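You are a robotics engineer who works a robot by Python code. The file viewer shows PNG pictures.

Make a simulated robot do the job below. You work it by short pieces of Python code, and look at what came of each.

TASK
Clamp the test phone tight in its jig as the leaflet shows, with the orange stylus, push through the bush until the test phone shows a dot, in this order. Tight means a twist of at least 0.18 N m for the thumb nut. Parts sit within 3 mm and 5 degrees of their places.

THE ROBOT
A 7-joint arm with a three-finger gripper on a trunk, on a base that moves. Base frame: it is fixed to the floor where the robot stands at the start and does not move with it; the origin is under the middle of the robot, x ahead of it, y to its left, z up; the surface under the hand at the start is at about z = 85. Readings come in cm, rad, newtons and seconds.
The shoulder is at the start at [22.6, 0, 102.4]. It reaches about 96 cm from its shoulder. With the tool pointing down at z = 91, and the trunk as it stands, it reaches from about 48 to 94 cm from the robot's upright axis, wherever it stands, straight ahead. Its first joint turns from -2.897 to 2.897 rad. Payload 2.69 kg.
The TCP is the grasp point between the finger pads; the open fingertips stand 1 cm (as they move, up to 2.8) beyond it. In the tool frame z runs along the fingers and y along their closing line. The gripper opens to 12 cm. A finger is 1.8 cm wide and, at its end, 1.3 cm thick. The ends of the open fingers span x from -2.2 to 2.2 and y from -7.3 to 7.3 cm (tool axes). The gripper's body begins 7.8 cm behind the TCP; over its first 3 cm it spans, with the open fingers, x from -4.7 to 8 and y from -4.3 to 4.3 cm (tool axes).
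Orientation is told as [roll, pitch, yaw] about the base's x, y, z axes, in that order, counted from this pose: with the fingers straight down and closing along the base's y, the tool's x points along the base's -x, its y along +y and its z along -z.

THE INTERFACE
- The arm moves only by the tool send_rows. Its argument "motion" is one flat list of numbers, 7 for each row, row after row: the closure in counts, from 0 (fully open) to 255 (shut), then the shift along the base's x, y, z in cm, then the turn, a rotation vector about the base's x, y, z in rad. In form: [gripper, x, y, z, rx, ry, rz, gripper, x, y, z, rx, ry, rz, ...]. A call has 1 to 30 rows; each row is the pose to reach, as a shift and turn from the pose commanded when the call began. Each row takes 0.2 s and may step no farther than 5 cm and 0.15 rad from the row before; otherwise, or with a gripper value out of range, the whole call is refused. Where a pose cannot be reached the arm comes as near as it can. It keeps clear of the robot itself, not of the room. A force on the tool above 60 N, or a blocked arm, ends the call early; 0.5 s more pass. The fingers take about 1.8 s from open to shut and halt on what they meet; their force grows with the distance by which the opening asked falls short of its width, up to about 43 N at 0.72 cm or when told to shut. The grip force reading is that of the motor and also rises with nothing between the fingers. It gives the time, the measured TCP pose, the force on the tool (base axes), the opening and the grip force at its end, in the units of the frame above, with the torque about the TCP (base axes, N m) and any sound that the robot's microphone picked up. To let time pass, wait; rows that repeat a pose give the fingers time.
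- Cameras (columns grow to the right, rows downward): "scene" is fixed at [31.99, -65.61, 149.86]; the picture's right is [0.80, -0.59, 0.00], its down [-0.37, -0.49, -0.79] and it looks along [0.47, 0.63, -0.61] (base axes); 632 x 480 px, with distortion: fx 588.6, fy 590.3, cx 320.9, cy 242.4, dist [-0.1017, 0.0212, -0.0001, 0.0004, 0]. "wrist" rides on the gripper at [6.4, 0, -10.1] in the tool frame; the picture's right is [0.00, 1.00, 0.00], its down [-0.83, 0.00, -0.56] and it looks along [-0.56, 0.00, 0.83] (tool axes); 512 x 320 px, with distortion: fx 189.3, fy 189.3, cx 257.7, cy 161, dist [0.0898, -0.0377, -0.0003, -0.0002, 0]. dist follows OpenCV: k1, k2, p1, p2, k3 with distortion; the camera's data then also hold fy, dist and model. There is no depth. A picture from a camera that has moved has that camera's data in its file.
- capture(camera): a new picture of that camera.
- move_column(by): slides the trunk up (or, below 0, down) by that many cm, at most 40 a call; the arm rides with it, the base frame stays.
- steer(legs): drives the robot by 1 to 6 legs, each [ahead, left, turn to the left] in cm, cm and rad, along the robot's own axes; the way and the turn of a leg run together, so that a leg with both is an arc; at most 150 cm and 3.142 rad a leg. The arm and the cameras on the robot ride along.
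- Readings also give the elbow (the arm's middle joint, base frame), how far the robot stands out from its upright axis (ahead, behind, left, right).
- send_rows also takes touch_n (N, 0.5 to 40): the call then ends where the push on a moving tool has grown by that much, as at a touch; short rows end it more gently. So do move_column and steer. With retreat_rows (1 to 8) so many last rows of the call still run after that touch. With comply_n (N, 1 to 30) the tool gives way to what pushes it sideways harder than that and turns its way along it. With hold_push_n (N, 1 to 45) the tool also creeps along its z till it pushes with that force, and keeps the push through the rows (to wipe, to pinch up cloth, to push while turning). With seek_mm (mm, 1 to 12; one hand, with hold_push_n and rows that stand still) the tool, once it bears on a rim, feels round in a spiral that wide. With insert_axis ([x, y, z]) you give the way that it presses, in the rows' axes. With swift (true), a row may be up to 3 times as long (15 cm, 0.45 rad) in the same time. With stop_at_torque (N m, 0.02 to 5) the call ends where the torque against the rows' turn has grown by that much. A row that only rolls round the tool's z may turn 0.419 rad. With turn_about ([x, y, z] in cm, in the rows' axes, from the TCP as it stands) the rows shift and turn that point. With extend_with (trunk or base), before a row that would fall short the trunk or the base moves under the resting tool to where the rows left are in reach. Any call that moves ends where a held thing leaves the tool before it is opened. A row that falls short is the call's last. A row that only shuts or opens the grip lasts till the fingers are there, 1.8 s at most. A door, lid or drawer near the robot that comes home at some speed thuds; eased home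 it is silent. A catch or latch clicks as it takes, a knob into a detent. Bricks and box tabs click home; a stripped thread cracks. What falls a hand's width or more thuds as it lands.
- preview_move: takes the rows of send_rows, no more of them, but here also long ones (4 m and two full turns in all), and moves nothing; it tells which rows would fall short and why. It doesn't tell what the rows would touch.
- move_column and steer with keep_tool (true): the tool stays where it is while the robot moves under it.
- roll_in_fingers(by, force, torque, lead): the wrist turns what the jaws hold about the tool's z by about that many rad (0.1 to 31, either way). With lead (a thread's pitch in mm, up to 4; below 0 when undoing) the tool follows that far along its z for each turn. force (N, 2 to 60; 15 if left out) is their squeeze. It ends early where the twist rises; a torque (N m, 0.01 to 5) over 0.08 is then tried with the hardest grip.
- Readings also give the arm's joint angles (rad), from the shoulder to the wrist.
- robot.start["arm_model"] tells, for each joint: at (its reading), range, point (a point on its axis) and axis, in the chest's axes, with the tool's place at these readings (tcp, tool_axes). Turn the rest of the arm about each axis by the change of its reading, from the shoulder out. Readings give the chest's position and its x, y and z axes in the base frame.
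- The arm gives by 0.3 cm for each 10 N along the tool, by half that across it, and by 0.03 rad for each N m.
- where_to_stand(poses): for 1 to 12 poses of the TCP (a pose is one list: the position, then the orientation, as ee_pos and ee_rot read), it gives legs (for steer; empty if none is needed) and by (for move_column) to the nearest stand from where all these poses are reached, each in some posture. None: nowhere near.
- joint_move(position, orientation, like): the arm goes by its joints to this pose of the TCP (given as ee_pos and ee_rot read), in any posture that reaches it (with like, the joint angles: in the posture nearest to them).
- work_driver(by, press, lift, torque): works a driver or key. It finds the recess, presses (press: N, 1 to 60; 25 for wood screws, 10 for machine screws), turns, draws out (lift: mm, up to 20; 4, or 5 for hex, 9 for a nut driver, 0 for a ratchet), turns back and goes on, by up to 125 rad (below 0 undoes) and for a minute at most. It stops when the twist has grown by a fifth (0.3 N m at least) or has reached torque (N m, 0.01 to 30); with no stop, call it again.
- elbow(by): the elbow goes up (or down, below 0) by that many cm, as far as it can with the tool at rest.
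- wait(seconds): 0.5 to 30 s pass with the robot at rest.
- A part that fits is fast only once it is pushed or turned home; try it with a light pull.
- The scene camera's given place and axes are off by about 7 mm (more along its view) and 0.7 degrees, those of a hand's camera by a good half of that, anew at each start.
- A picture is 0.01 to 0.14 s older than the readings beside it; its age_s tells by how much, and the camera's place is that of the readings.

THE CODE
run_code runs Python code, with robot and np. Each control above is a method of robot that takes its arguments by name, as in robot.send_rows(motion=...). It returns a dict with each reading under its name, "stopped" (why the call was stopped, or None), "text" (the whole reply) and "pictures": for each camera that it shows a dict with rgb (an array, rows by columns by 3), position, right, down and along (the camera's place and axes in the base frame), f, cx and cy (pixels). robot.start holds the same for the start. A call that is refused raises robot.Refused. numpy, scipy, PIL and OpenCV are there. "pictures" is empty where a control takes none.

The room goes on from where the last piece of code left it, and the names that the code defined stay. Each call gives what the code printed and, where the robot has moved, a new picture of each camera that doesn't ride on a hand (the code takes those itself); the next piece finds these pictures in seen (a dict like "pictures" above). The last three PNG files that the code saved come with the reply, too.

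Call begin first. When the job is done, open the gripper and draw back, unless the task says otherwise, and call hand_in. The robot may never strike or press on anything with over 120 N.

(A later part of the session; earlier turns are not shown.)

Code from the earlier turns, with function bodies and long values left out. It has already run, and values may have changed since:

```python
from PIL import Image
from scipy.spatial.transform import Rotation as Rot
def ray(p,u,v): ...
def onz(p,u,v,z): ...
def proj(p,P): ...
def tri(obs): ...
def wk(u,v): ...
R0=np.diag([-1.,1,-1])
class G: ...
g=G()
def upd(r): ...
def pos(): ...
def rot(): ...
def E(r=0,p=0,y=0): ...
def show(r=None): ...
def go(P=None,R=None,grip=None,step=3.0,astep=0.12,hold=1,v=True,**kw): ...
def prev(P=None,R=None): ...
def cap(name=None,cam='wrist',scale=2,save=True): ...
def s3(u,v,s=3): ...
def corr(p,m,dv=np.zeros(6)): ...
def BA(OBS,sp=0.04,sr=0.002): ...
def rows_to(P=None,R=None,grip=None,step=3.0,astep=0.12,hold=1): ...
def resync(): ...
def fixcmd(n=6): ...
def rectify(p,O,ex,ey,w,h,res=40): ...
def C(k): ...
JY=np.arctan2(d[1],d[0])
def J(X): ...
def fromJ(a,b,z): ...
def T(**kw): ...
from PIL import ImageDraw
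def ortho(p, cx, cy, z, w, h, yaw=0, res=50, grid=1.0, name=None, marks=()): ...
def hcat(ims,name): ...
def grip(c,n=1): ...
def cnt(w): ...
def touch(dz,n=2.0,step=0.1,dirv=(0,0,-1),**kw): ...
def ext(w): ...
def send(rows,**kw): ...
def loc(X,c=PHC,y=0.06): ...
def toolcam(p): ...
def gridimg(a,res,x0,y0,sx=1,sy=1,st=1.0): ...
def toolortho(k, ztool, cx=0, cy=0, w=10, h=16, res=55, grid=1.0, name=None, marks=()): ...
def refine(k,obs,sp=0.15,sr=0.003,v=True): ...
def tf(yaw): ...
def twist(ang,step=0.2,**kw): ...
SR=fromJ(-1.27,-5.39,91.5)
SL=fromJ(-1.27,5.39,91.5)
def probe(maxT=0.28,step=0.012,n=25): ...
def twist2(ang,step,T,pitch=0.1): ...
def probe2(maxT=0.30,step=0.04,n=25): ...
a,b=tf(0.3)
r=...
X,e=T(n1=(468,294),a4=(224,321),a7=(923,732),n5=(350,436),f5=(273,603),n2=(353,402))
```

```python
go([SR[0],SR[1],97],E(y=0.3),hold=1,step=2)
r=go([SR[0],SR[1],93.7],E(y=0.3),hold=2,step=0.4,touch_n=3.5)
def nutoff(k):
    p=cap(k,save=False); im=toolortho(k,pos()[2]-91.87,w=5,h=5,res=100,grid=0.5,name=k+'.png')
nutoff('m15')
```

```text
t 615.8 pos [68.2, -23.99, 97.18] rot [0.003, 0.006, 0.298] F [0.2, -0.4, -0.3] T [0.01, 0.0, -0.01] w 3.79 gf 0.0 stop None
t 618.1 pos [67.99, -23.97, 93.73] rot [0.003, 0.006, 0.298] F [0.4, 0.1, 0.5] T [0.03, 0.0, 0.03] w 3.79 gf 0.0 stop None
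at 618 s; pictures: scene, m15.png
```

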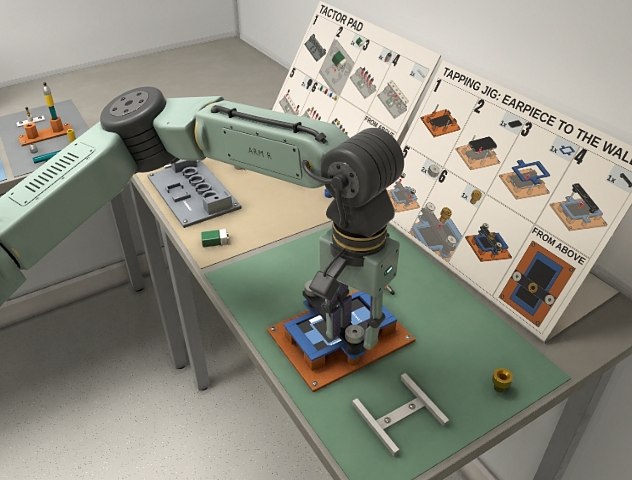

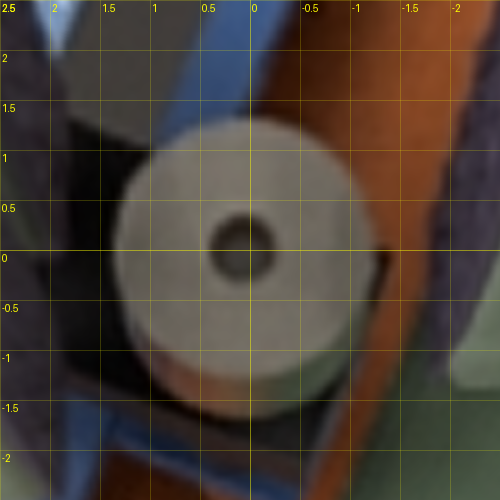

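```python
r=upd(robot.roll_in_fingers(by=4,force=25,torque=0.3,lead=1.0)); resync(); g.err=[]
print(r['text']); g.grip=cnt(r['width'])
```

```text
t: 629.0
ee_pos: [68.01, -23.98, 93.73]
ee_rot: [0.0, 0.005, 0.223]
contact_force: [-0.2, 0.6, 0.2]
mean force: [-0.24, -0.05, 0.11]
torque: [-0.03, -0.01, -0.02]
width: 3.77
grip_force: 0.1
joint angles: [-0.377, 1.782, 1.398, 1.677, -1.806, -1.717, -1.557]
elbow: [56.46, 9.9, 110.99]
trunk travel left (down, up): [-60.7, 0.6]
robot x, y, heading: [0.19, 0.02, 0.005]
stands out: [73.0, 30.6, 30.6, 30.6]
chest position: [12.47, -0.01, 103.01]
chest axes: [[1.0, 0.0, 0.0], [0.0, 1.0, 0.0], [0.0, 0.0, 1.0]]
fingers rolled: 0.017
strokes: 2
stopped: the twist at the wrist rose to the torque asked for
at 629 s; pictures: scene
```

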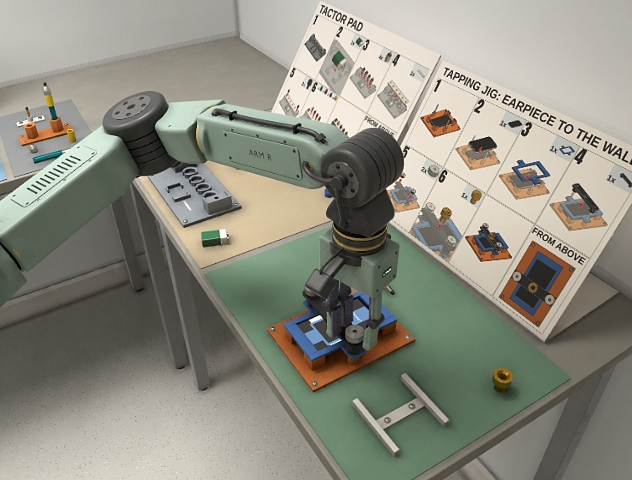

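```python
go(g.cP+[0,0,3.2],None,step=1,hold=0)
go([SL[0],SL[1]+0.03,97],E(y=0.3),hold=1,step=2)
r=go([SL[0],SL[1]+0.03,93.7],E(y=0.3),hold=2,step=0.4,touch_n=3.5)
nutoff('m16')
```

```text
t 630.1 pos [67.93, -23.98, 96.7] rot [0.0, 0.005, 0.223] F [-0.3, 0.2, -1.0] T [-0.03, 0.04, -0.02] w 3.77 gf 0.0 stop None
t 631.8 pos [68.9, -13.3, 96.88] rot [0.004, -0.002, 0.296] F [-0.5, -0.3, 0.1] T [0.01, 0.0, 0.02] w 3.77 gf 0.1 stop None
t 634.2 pos [69.02, -13.18, 93.57] rot [0.003, -0.002, 0.296] F [1.1, 0.0, -0.9] T [0.05, 0.02, -0.02] w 3.77 gf 0.0 stop None
at 634 s; pictures: scene, m16.png
```

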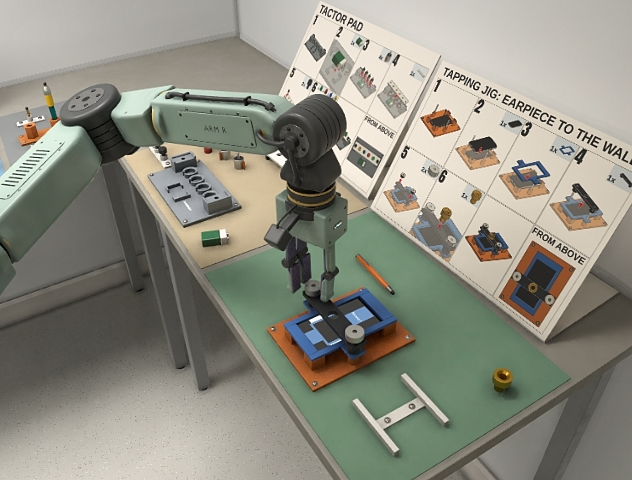

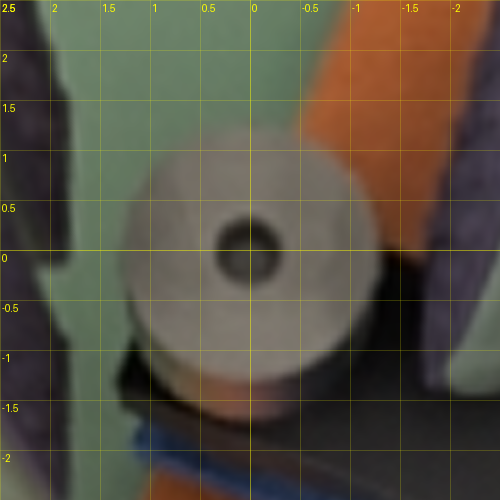

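```python
go(g.cP+[0,-0.03,0.08],None,hold=1)
r=upd(robot.roll_in_fingers(by=4,force=25,torque=0.3,lead=1.0)); resync(); g.err=[]
print(r['text']); g.grip=cnt(r['width'])
go(g.cP+[0,0,3.5],None,step=1,hold=0)
go([76,-30,98],E(y=0),hold=1,step=2)
go([80.8,-39.4,96],E(y=0),hold=1,step=2)
go([80.8,-39.4,92.5],E(y=0),hold=2,step=1)
print(np.array(g.err))
cap('u2',scale=3)
toolortho('u2',pos()[2]-88.05,w=5,h=5,res=100,grid=0.5,name='o1.png')
```

```text
t 634.7 pos [69.0, -13.25, 93.71] rot [0.003, -0.002, 0.296] F [0.2, 0.3, 0.8] T [0.02, 0.03, 0.0] w 3.77 gf 0.0 stop None
t: 645.5
ee_pos: [68.96, -13.3, 93.5]
ee_rot: [-0.002, 0.0, 0.209]
contact_force: [-0.8, 0.3, 0.0]
mean force: [0.16, -0.12, -0.06]
torque: [0.01, 0.01, 0.02]
width: 3.77
grip_force: 0.0
joint angles: [-0.641, 1.74, 1.337, 1.799, -1.792, -1.754, -1.408]
elbow: [52.66, 18.11, 109.68]
trunk travel left (down, up): [-60.6, 0.7]
robot x, y, heading: [0.19, 0.02, 0.005]
stands out: [73.9, 30.6, 30.6, 30.6]
chest position: [12.56, -0.04, 102.82]
chest axes: [[1.0, 0.0, 0.0], [0.0, 1.0, 0.0], [0.0, 0.0, 1.0]]
fingers rolled: 0.017
strokes: 2
stopped: the twist at the wrist rose to the torque asked for
t 646.7 pos [68.89, -13.26, 97.26] rot [-0.003, 0.0, 0.209] F [0.0, 0.1, 0.1] T [0.01, -0.01, -0.01] w 3.77 gf 0.1 stop None
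t 649.1 pos [76.06, -29.92, 98.09] rot [-0.003, 0.0, 0.001] F [-0.3, -0.1, -0.2] T [0.03, 0.0, 0.0] w 3.77 gf 0.1 stop None
t 651.0 pos [80.79, -39.33, 96.19] rot [-0.005, 0.0, 0.001] F [0.0, -0.3, 0.1] T [-0.01, 0.0, 0.01] w 3.77 gf 0.1 stop None
t 652.2 pos [81.07, -39.46, 92.49] rot [-0.003, -0.002, 0.001] F [0.8, 0.8, 0.8] T [0.01, 0.01, -0.04] w 3.77 gf 0.1 stop None
[[-0.07   0.04   0.26  -0.001 -0.     0.   ]
 [ 0.06   0.08   0.09  -0.003 -0.     0.001]
 [-0.01   0.07   0.19  -0.005 -0.     0.001]
 [ 0.27  -0.06  -0.01  -0.003 -0.002  0.001]]
at 652 s; pictures: scene, u2.png, o1.png
```

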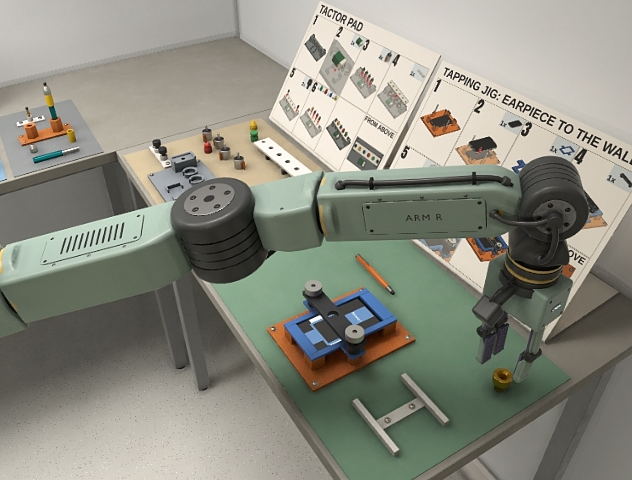

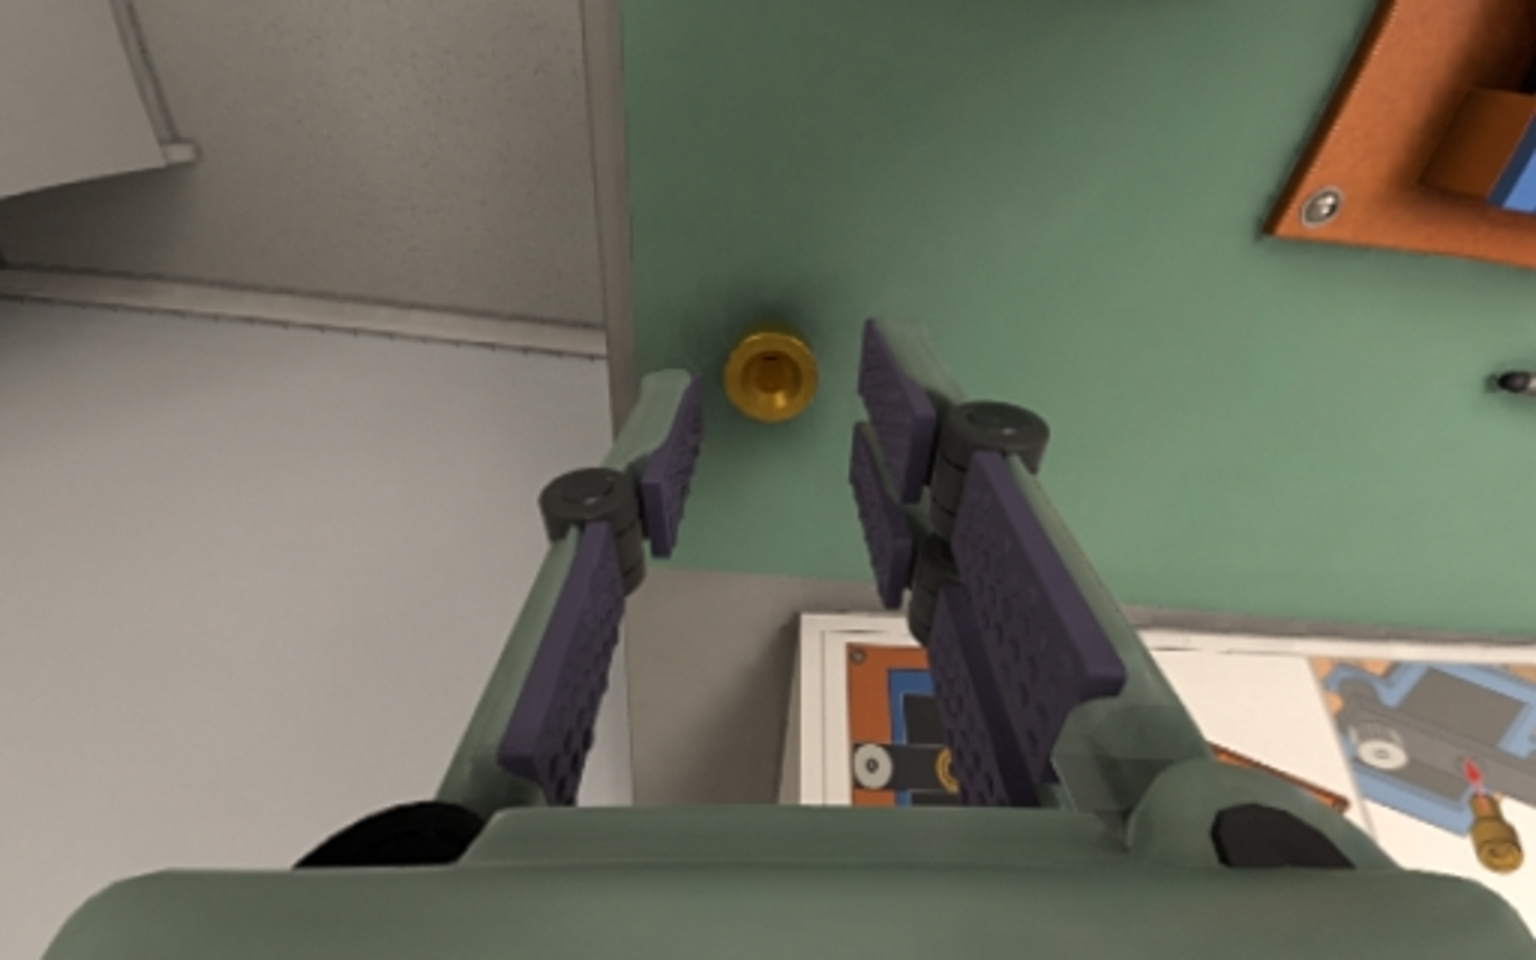

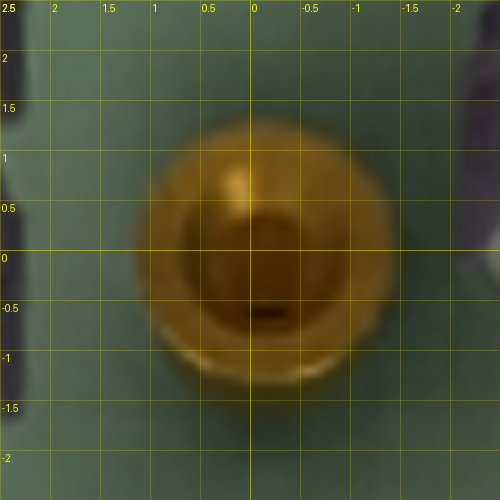

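```python
BU=np.array([80.87,-39.5,85.2])
def circ(c,r,z): t=np.linspace(0,2*np.pi,60); return np.stack([c[0]+r*np.cos(t),c[1]+r*np.sin(t),np.full(60,z)],1)
def overlay(k,curves,sc=14,pad=8):
    q=C(k) if g.pics[k]['rgb'].shape[1]==512 else g.pics[k]
    uv=[proj(q,c) for c in curves]; al=np.vstack(uv); x0,y0=(al.min(0)-pad).astype(int); x1,y1=(al.max(0)+pad).astype(int)
    im=Image.fromarray(q['rgb']).crop((x0,y0,x1,y1)).resize(((x1-x0)*sc,(y1-y0)*sc),Image.BICUBIC); d=ImageDraw.Draw(im)
    for u in uv: d.line([tuple((p_-[x0,y0]+.5)*sc) for p_ in u],fill=(255,0,0))
    return im
cs=[circ(BU,1.27,88.1),circ(BU,1.27,86.8),circ(BU,0.75,85.2),circ(BU,0.85,88.1)]
hcat([overlay(k,cs,sc=10) for k in ('p12','n5','f5')],'o1.png')
```

```text
at 652 s; pictures: o1.png
```

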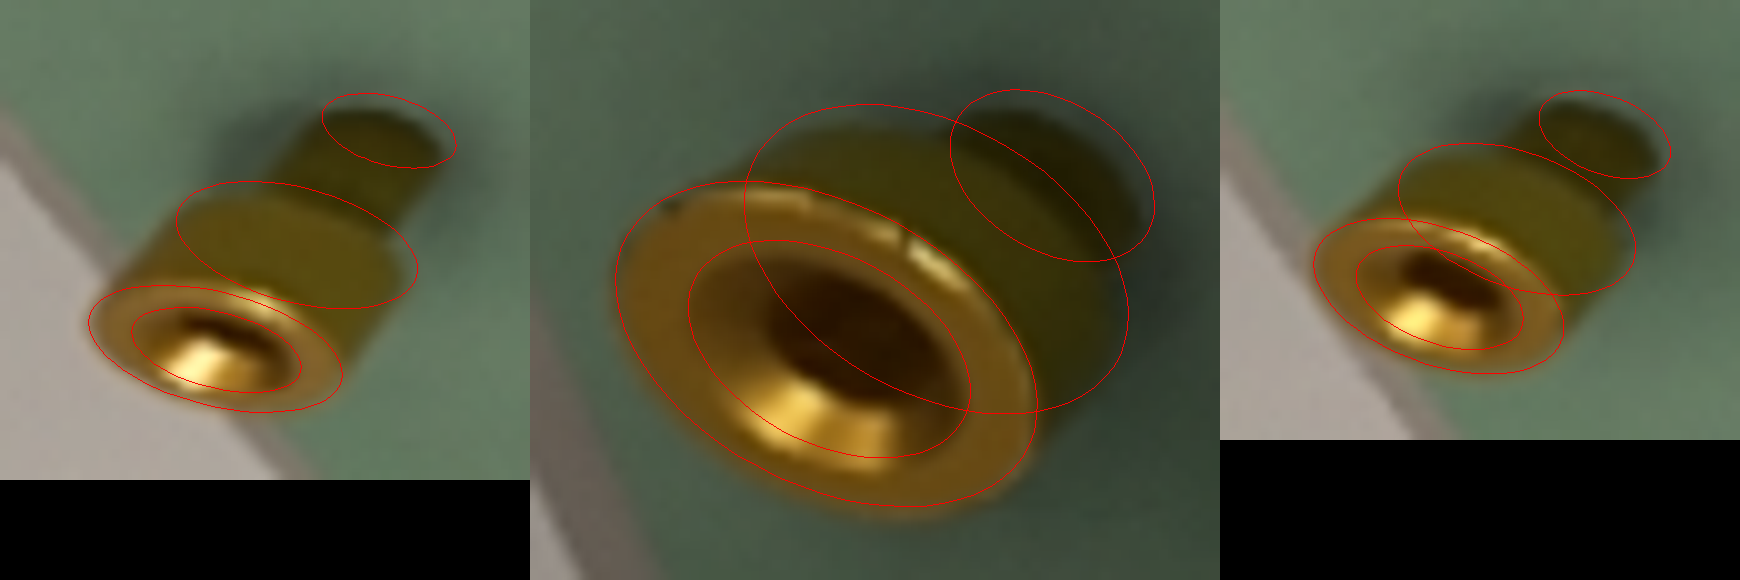

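```python
fixcmd(4)
go(g.cP+[-0.05,-0.17,0],None,hold=0,v=False)
r=go([g.cP[0],g.cP[1],89.9],None,step=0.4,hold=2,touch_n=3.5)
cap('u3',save=False); z3=pos()[2]
toolortho('u3',z3-88.1,w=5,h=5,res=100,grid=0.5,name='o1.png')
```

```text
cmd shifted [ 0.063  0.032  0.133 -0.003 -0.001  0.001]
t 654.7 pos [80.83, -39.7, 90.01] rot [-0.003, 0.0, 0.001] F [0.0, -0.2, -0.9] T [-0.02, 0.02, 0.0] w 3.77 gf 0.0 stop None
at 655 s; pictures: scene, o1.png
```

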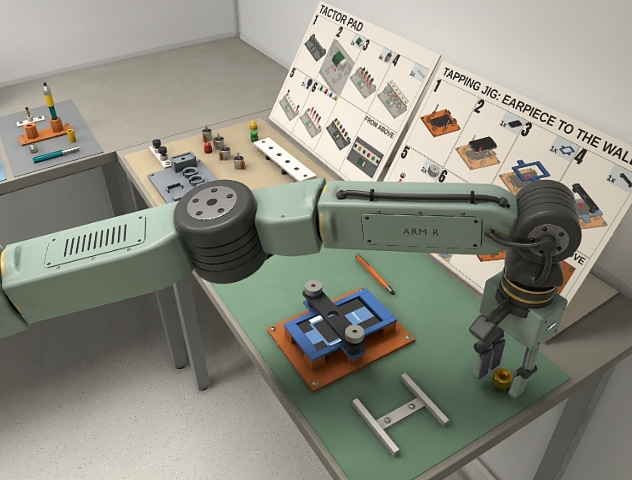

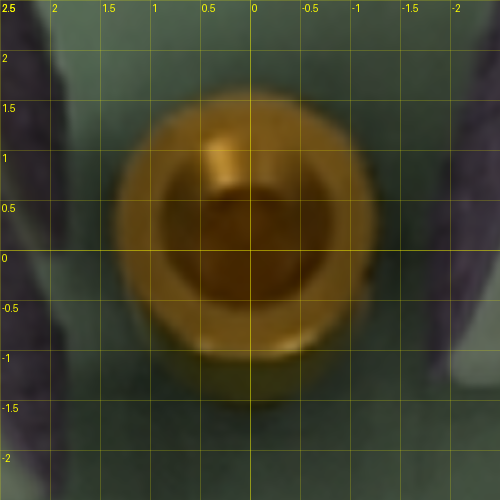

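```python
go(g.cP+[0.18,0,0],None,hold=2)
cap('u4',save=False); z4=pos()[2]
for w in (3.0,2.05):
    r=grip(cnt(w),3); show(r)
zg=(z3+z4+pos()[2]+g.cP[2])/4
r=go(g.cP+[0,0,1.5],None,step=0.3,hold=1)
cap('u5',save=False)
hcat([toolortho(k,zg-88.1,w=5,h=5,res=100,grid=0.5) for k in ('u4','u5')],'o1.png')
go(g.cP+[0,0,7.5],None,step=2,hold=0)
tp=fromJ(-1.27-0.03,-0.05,99)
go(tp,E(y=JY),step=1.5,hold=1)
tp[2]=96.0
go(tp,E(y=JY),step=0.5,hold=2)
cap('u6',scale=3); print(zg)
```

```text
t 655.4 pos [80.95, -39.56, 89.8] rot [-0.003, -0.002, 0.001] F [-0.1, -0.3, 0.4] T [-0.02, 0.0, 0.01] w 3.77 gf 0.0 stop None
t 656.4 pos [80.95, -39.56, 89.79] rot [-0.001, -0.003, -0.002] F [0.5, 0.1, 0.3] T [-0.04, 0.01, -0.01] w 2.95 gf 0.2 stop None
t 657.6 pos [80.95, -39.57, 89.79] rot [-0.001, -0.003, -0.002] F [-0.3, -0.5, 0.2] T [0.0, 0.0, 0.02] w 2.48 gf 20.2 stop None
t 659.0 pos [81.05, -39.44, 91.3] rot [-0.003, -0.003, -0.002] F [0.6, 1.3, 0.0] T [0.01, -0.04, -0.01] w 2.48 gf 19.8 stop None
t 660.0 pos [80.83, -39.55, 96.04] rot [-0.001, -0.001, -0.003] F [-0.2, 0.1, -0.8] T [0.02, 0.04, 0.0] w 2.48 gf 19.8 stop None
t 664.0 pos [68.36, -18.52, 96.01] rot [0.006, -0.003, -0.099] F [-0.9, 0.1, 0.7] T [0.03, -0.01, 0.01] w 2.48 gf 19.6 stop None
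t 665.7 pos [68.49, -18.46, 93.2] rot [0.0, -0.003, -0.097] F [1.8, -2.2, 4.3] T [-0.01, -0.01, -0.04] w 2.48 gf 20.0 stop None
89.875
at 666 s; pictures: scene, o1.png, u6.png
```

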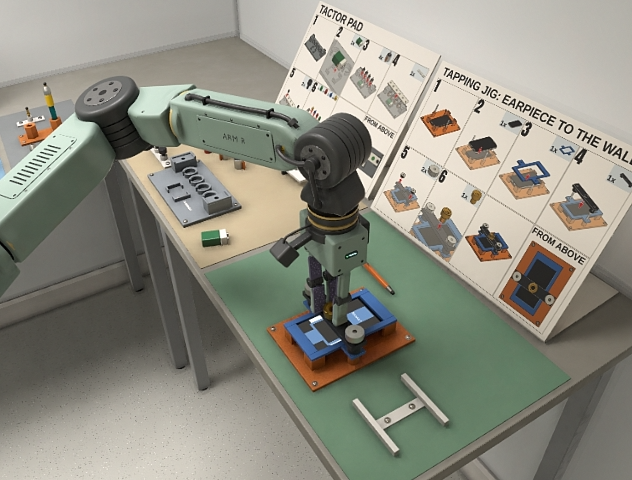

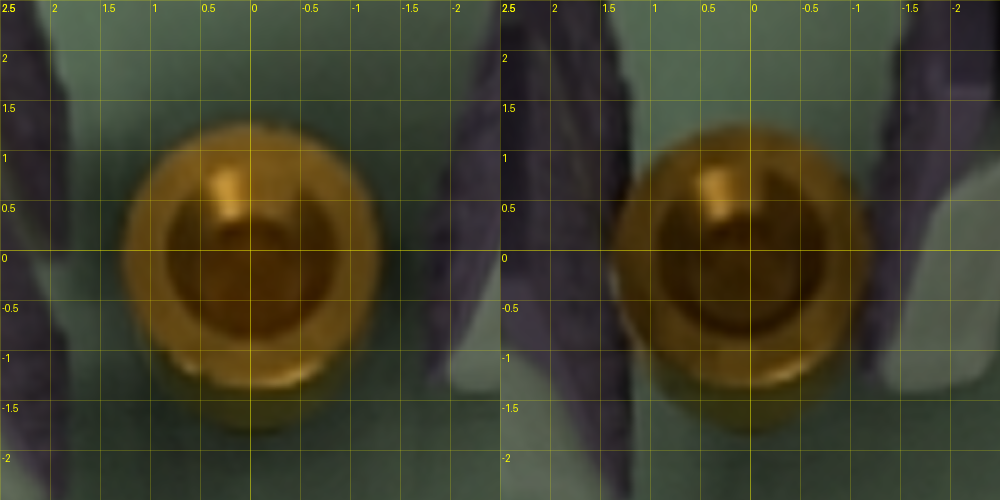

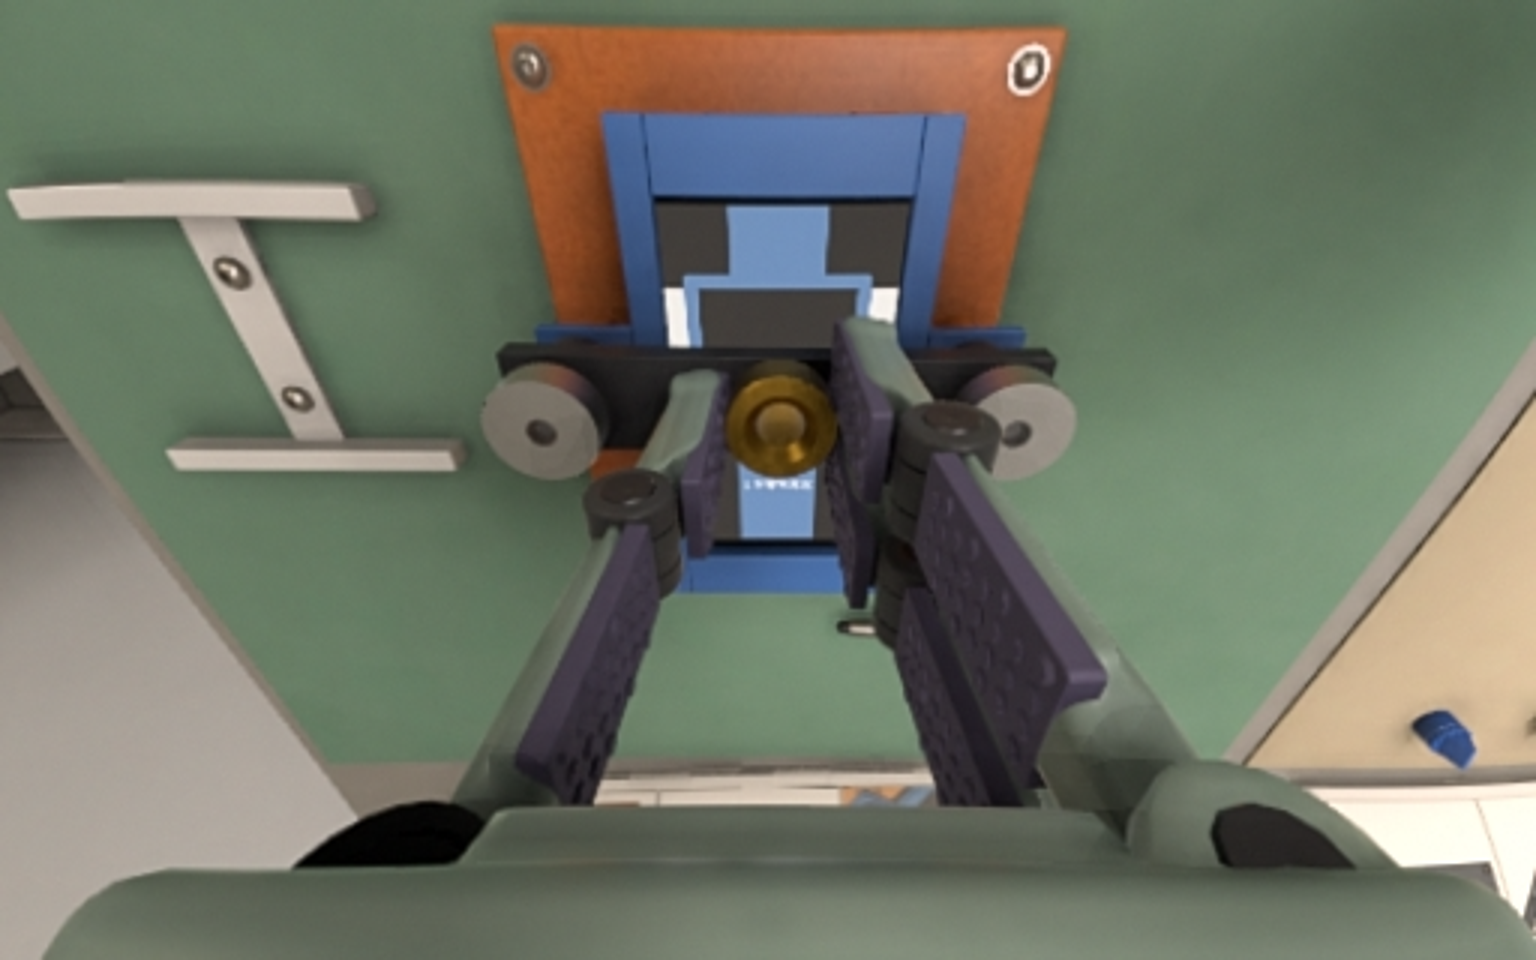

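```python
_send=send
def send(rows,**kw):
    r=_send(rows,**kw)
    e=np.linalg.norm(pos()-g.cP); ea=(rot()*g.cR.inv()).magnitude()
    if e>0.7 or ea>0.04:
        print('DRIFT',pos(),g.cP,ea); print(r['text']); resync(); g.err=[]
        raise RuntimeError('fell short')
    return r
resync(); g.err=[]
r=upd(robot.wait(seconds=0.5)); show()
r=send([[g.grip,0,0,0,0,0,0]]*8,hold_push_n=8); show(); print(r.get('mean force'))
cap('u7',save=False)
grip(cnt(3.6),2); show()
go(g.cP+[0,0,4],None,step=1,hold=1)
cap('u8',scale=3)
```

```text
t 666.2 pos [68.49, -18.46, 93.2] rot [0.0, -0.003, -0.097] F [2.4, -0.9, 3.4] T [0.02, -0.06, -0.04] w 2.48 gf 19.9 stop None
t 668.0 pos [68.49, -18.46, 93.2] rot [0.0, -0.003, -0.097] F [1.7, -1.3, 6.5] T [0.02, -0.02, -0.01] w 2.48 gf 19.7 stop None
[2.53, -1.39, 7.08]
t 669.2 pos [68.49, -18.46, 93.22] rot [0.0, -0.003, -0.097] F [-0.7, 1.5, 0.7] T [0.02, -0.01, 0.0] w 3.63 gf 0.2 stop None
t 670.4 pos [68.46, -18.68, 96.82] rot [0.0, -0.003, -0.097] F [-1.1, 0.1, -0.2] T [-0.01, 0.02, 0.01] w 3.63 gf 0.1 stop None
at 670 s; pictures: scene, u8.png
```

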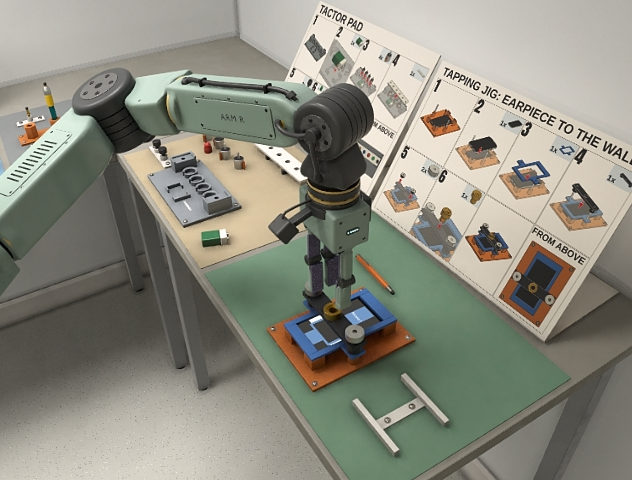

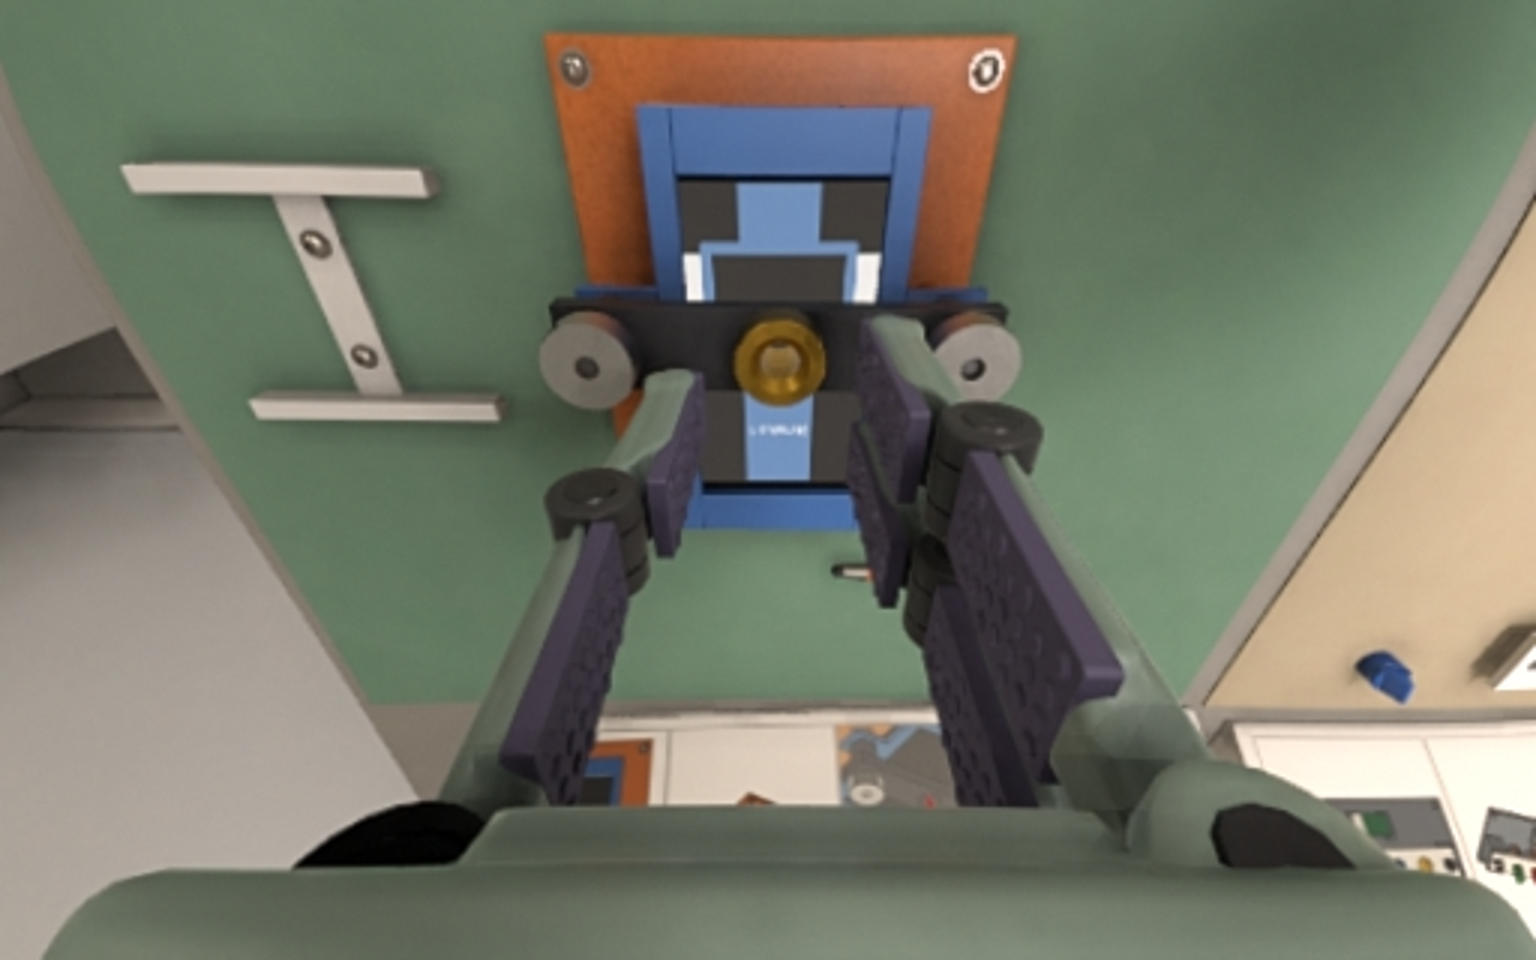

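```python
P,Rr=refine('u8',dict(sNR=(574,69),sNL=(986,71),cNR=(543,33),cNL=(1019,35),h1=(315,243),h2=(364,355),frNL=(932,107),frFR=(685,528)))
q=C('u8'); print('bush',J(onz(q,*s3(780,365),91.65)),'nuts',J(onz(q,*s3(587,368),91.87)),J(onz(q,*s3(973,368),91.87)))
grip(0,1)
go([64,-18.2,100],E(y=JY),hold=0,v=False)
go([64,-18.2,99],E(p=-0.95,y=JY),hold=0,v=False)
go([64,-18.2,94.0],E(p=-0.95,y=JY),hold=2,step=1)
p=cap('s2',save=False)
Image.fromarray(p['rgb']).crop((150,50,370,170)).rotate(180).resize((1540,840),Image.BICUBIC).save('s2.png')
go([64,-18.2,99],None,hold=0,step=1.5,v=False)
go([70,-15,100],E(y=JY),hold=0,v=False)
go([84,-11,95],E(y=JY),hold=2); cap('y1',scale=3)
ortho(C('y1'),83,-11.2,85.65,14,5,JY,res=100,grid=1,name='o1.png')
```

```text
u8 rms 0.3584247686982235 dv [-0.023 -0.005  0.063 -0.    -0.001  0.001] TCP [ 68.516 -18.703  96.842] inJ [-1.2   -0.095 96.842] rot [-0.002 -0.004 -0.095] yaw-JY -0.0025 | cmd [ 68.49 -18.46  97.2 ] diff [ 0.026 -0.243 -0.358]
bush [-1.309  0.007 91.65 ] nuts [-1.264 -5.404 91.87 ] [-1.292  5.415 91.87 ]
t 676.3 pos [63.93, -18.12, 93.77] rot [0.002, -0.949, -0.093] F [-0.5, -0.6, 0.1] T [0.01, -0.01, 0.02] w 11.98 gf 0.1 stop None
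t 681.3 pos [83.75, -10.98, 94.55] rot [0.001, 0.004, -0.093] F [0.5, -1.4, -0.3] T [0.02, 0.01, -0.02] w 11.98 gf 0.1 stop None
at 681 s; pictures: scene, s2.png, y1.png, o1.png
```

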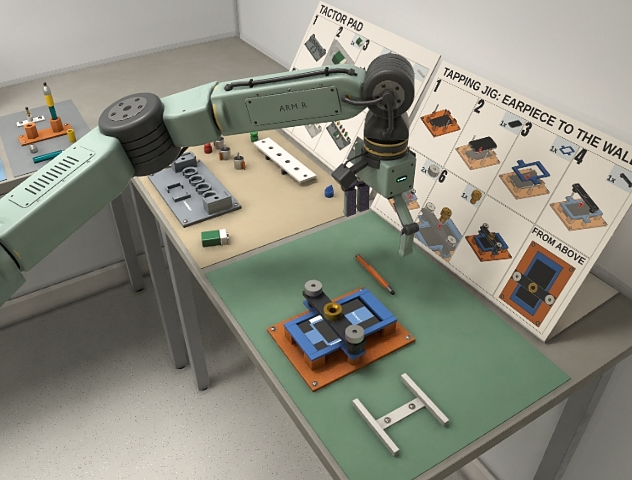

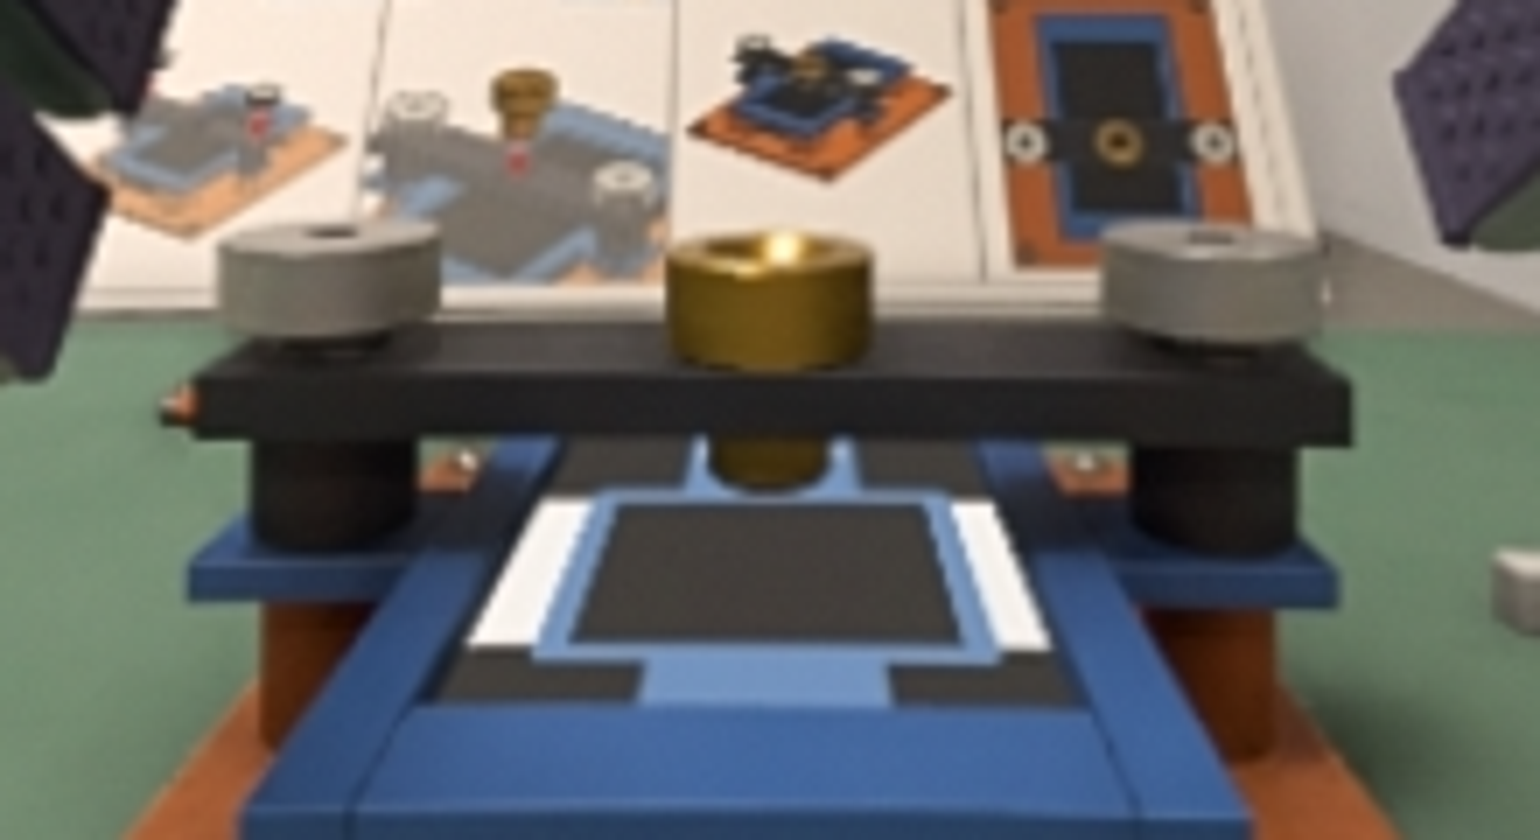

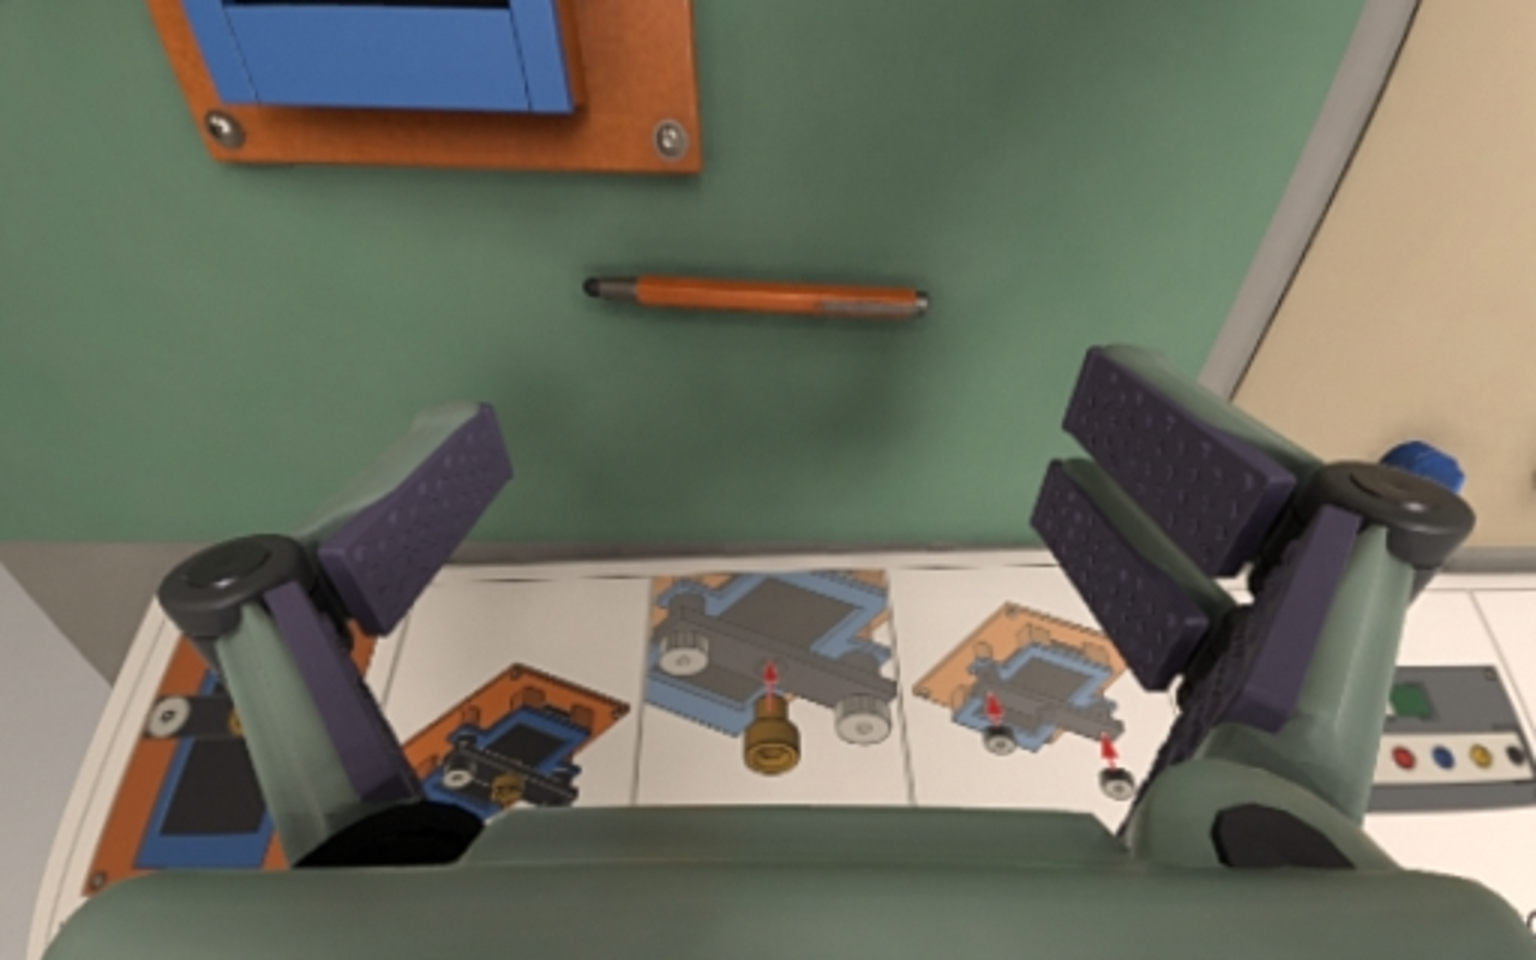

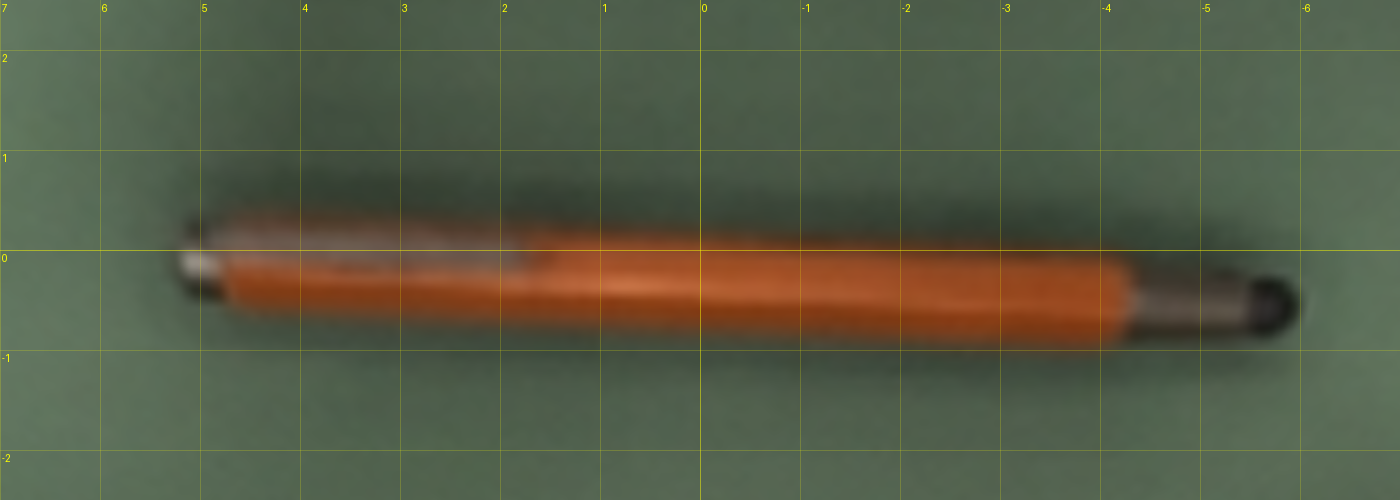

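```python
print(np.array(g.err)[-5:]); fixcmd(5)
def prevpath(poses,astep=0.9):
    rows=[]; P0=g.cP; Rc=g.cR; Pp=P0; Rp=Rc
    for P,R in poses:
        rv=(R*Rp.inv()).as_rotvec(); n=int(max(1,np.ceil(np.linalg.norm(rv)/astep)))
        for k in range(1,n+1):
            Rk=Rot.from_rotvec(rv*k/n)*Rp; Pk=Pp+(np.array(P)-Pp)*k/n
            rows.append([g.grip,*(Pk-P0),*(Rk*Rc.inv()).as_rotvec()])
        Pp=np.array(P,float); Rp=R
    try: t=robot.preview_move(motion=[float(x) for r_ in rows for x in r_])['text']
    except Exception as e: t='ERR '+str(e)
    return len(rows),t
BUJ=fromJ(-1.3,0.0,91.65)
def hor(phi,up=True):
    z=np.array([np.cos(phi),np.sin(phi),0]); x=np.array([0,0,1.])*(1 if up else -1); y=np.cross(z,x)
    return Rot.from_matrix(np.stack([x,y,z],1)@R0)
for up in (True,False):
  for phi in (-1.57,-1.1,-0.6,0,0.6,1.0,1.43):
    y0=-1.706 if up else 1.435
    zt=np.array([np.cos(phi),np.sin(phi),0]); Pt=BUJ-2.2*zt
    psi=phi-np.pi if up else phi
    poses=[([82.9,-10,88],E(y=y0)),([78,-12,101],E(y=y0)),([74,-14,102],E(y=(y0+psi)/2,p=0.6*(1 if up else -1))),([Pt[0],Pt[1],102],hor(phi,up)),([Pt[0],Pt[1],94.8],hor(phi,up))]
    print(up,phi,prevpath(poses))
```

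```text
[[-0.22   0.01  -0.34  -0.    -0.002  0.003]
 [-0.07   0.08  -0.23   0.001  0.001  0.001]
 [-0.09  -0.05  -0.21  -0.     0.003 -0.   ]
 [-0.29  -0.12  -0.4   -0.004  0.004 -0.004]
 [-0.25   0.02  -0.45   0.001  0.004 -0.   ]]
cmd shifted [-0.184 -0.012 -0.326 -0.     0.002 -0.   ]
True -1.57 (8, "would fall short: row 6 (row 6: the arm would meet the robot's body; short by 0.1 cm and 0.122 rad; another posture of the arm reaches the last pose; with extend_with the robot looks for a place from which the rows are in reach)")
True -1.1 (8, "would fall short: row 6, 7 (row 6: the arm would meet the robot's body; short by 0.4 cm and 0.698 rad; another posture of the arm reaches the last pose; with extend_with the robot looks for a place from which the rows are in reach)")
True -0.6 (8, 'would fall short: row 7, 8 (row 7: joint 4 at its end (1 is at the shoulder); short by 0.3 cm and 0.244 rad; the last pose is in reach with the trunk moved by -20.0 cm; with extend_with the robot looks for a place from which the rows are in reach)')
True 0 (8, 'every row is in reach')
True 0.6 (7, 'would fall short: row 5, 6, 7 (row 5: joint 2, 6 at its end (1 is at the shoulder); short by 0.6 cm and 0.052 rad; another posture of the arm reaches the last pose; with extend_with the robot looks for a place from which the rows are in reach)')
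True 1.0 (7, 'would fall short: row 5, 6, 7 (row 5: joint 2, 6 at its end (1 is at the shoulder); short by 2.8 cm and 0.314 rad; another posture of the arm reaches the last pose; with extend_with the robot looks for a place from which the rows are in reach)')
True 1.43 (7, 'would fall short: row 5, 6, 7 (row 5: joint 2, 6 at its end (1 is at the shoulder); short by 3.9 cm and 0.454 rad; another posture of the arm reaches the last pose; with extend_with the robot looks for a place from which the rows are in reach)')
False -1.57 (8, 'every row is in reach')
False -1.1 (8, 'every row is in reach')
False -0.6 (8, 'would fall short: row 7, 8 (row 7: joint 4 at its end (1 is at the shoulder); short by 2.5 cm and 0.419 rad; the last pose is in reach with the trunk moved by -20.0 cm; with extend_with the robot looks for a place from which the rows are in reach)')
False 0 (8, 'every row is in reach')
False 0.6 (7, 'would fall short: row 5, 6, 7 (row 5: joint 2, 6 at its end (1 is at the shoulder); short by 0.7 cm and 0.07 rad; another posture of the arm reaches the last pose; with extend_with the robot looks for a place from which the rows are in reach)')
False 1.0 (7, 'would fall short: row 5, 6, 7 (row 5: joint 2, 6 at its end (1 is at the shoulder); short by 2.7 cm and 0.297 rad; another posture of the arm reaches the last pose; with extend_with the robot looks for a place from which the rows are in reach)')
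False 1.43 (7, 'would fall short: row 5, 6, 7 (row 5: joint 2, 6 at its end (1 is at the shoulder); short by 3.9 cm and 0.454 rad; another posture of the arm reaches the last pose; with extend_with the robot looks for a place from which the rows are in reach)')
at 681 s; pictures: scene
```

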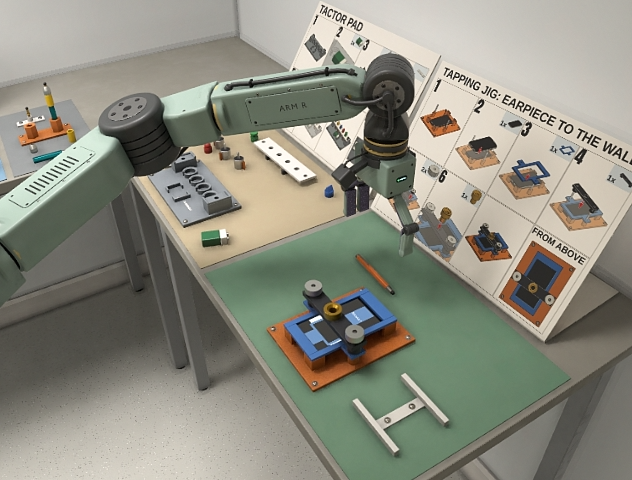

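```python
PHI=0.15; zt=np.array([np.cos(PHI),np.sin(PHI),0]); Pt=BUJ-2.2*zt
grip(cnt(0.9),1)
y0=-1.706; psi=PHI-np.pi
path=[([78,-12,101],E(y=y0)),([74,-14,103],E(y=(y0+psi)/2,p=0.6)),([Pt[0],Pt[1],103],hor(PHI)),([Pt[0],Pt[1],97],hor(PHI))]
print(prevpath(path,0.3))
for P_,R_ in path[:3]:
    r=go(P_,R_,hold=1,step=2,astep=0.1); print(r['joint angles'],r['elbow'])
cap('y2',scale=2)
```

```text
(14, 'would fall short: row 13, 14 (row 13: joint 2, 6 at its end (1 is at the shoulder); short by 0.5 cm and 0.052 rad; another posture of the arm reaches the last pose; with extend_with the robot looks for a place from which the rows are in reach)')
t 687.0 pos [78.04, -12.09, 101.09] rot [0.003, 0.002, -1.707] F [-0.4, 0.3, 0.6] T [0.01, -0.03, 0.04] w 0.77 gf 0.0 stop None
[-0.489, 1.843, 1.319, 1.344, -1.787, -1.868, 0.784] [54.58, 13.26, 113.3]
t 689.1 pos [73.97, -14.13, 103.04] rot [0.006, 0.606, -2.345] F [0.2, -0.6, 0.7] T [-0.01, -0.01, 0.03] w 0.77 gf 0.2 stop None
[-0.442, 2.026, 1.442, 1.737, -1.503, -1.909, 1.115] [53.17, 10.57, 119.45]
DRIFT [ 66.76 -18.79 103.1 ] [ 66.25  -18.928 103.   ] 0.043373989740948964
t: 692.0
ee_pos: [66.76, -18.79, 103.1]
ee_rot: [0.4, 1.529, -2.58]
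contact_force: [0.9, 0.2, -0.4]
torque: [0.04, -0.02, -0.01]
width: 0.77
grip_force: 0.0
joint angles: [-0.354, 2.159, 1.773, 2.457, -0.621, -2.009, 0.897]
elbow: [52.16, 7.7, 122.81]
out of reach, approached as far as the arm can: row 12 (row 12: joint 2, 6 at its end (1 is at the shoulder); short by 0.6 cm and 0.052 rad)
joints allow a turn about the tool's z of: [2.094, -3.84]
trunk travel left (down, up): [-60.7, 0.6]
robot x, y, heading: [0.19, 0.02, 0.005]
stands out: [69.8, 30.6, 30.6, 30.6]
chest position: [12.57, -0.08, 103.06]
chest axes: [[1.0, 0.0, 0.0], [0.0, 1.0, 0.0001], [0.0, -0.0001, 1.0]]
Traceback (most recent call last):
  File "code87", line 8, in <module>
    r=go(P_,R_,hold=1,step=2,astep=0.1); print(r['joint angles'],r['elbow'])
  File "code3", line 31, in go
    r=send(rows,**kw)
  File "code84", line 8, in send
    raise RuntimeError('fell short')
RuntimeError: fell short
at 692 s; pictures: scene
```

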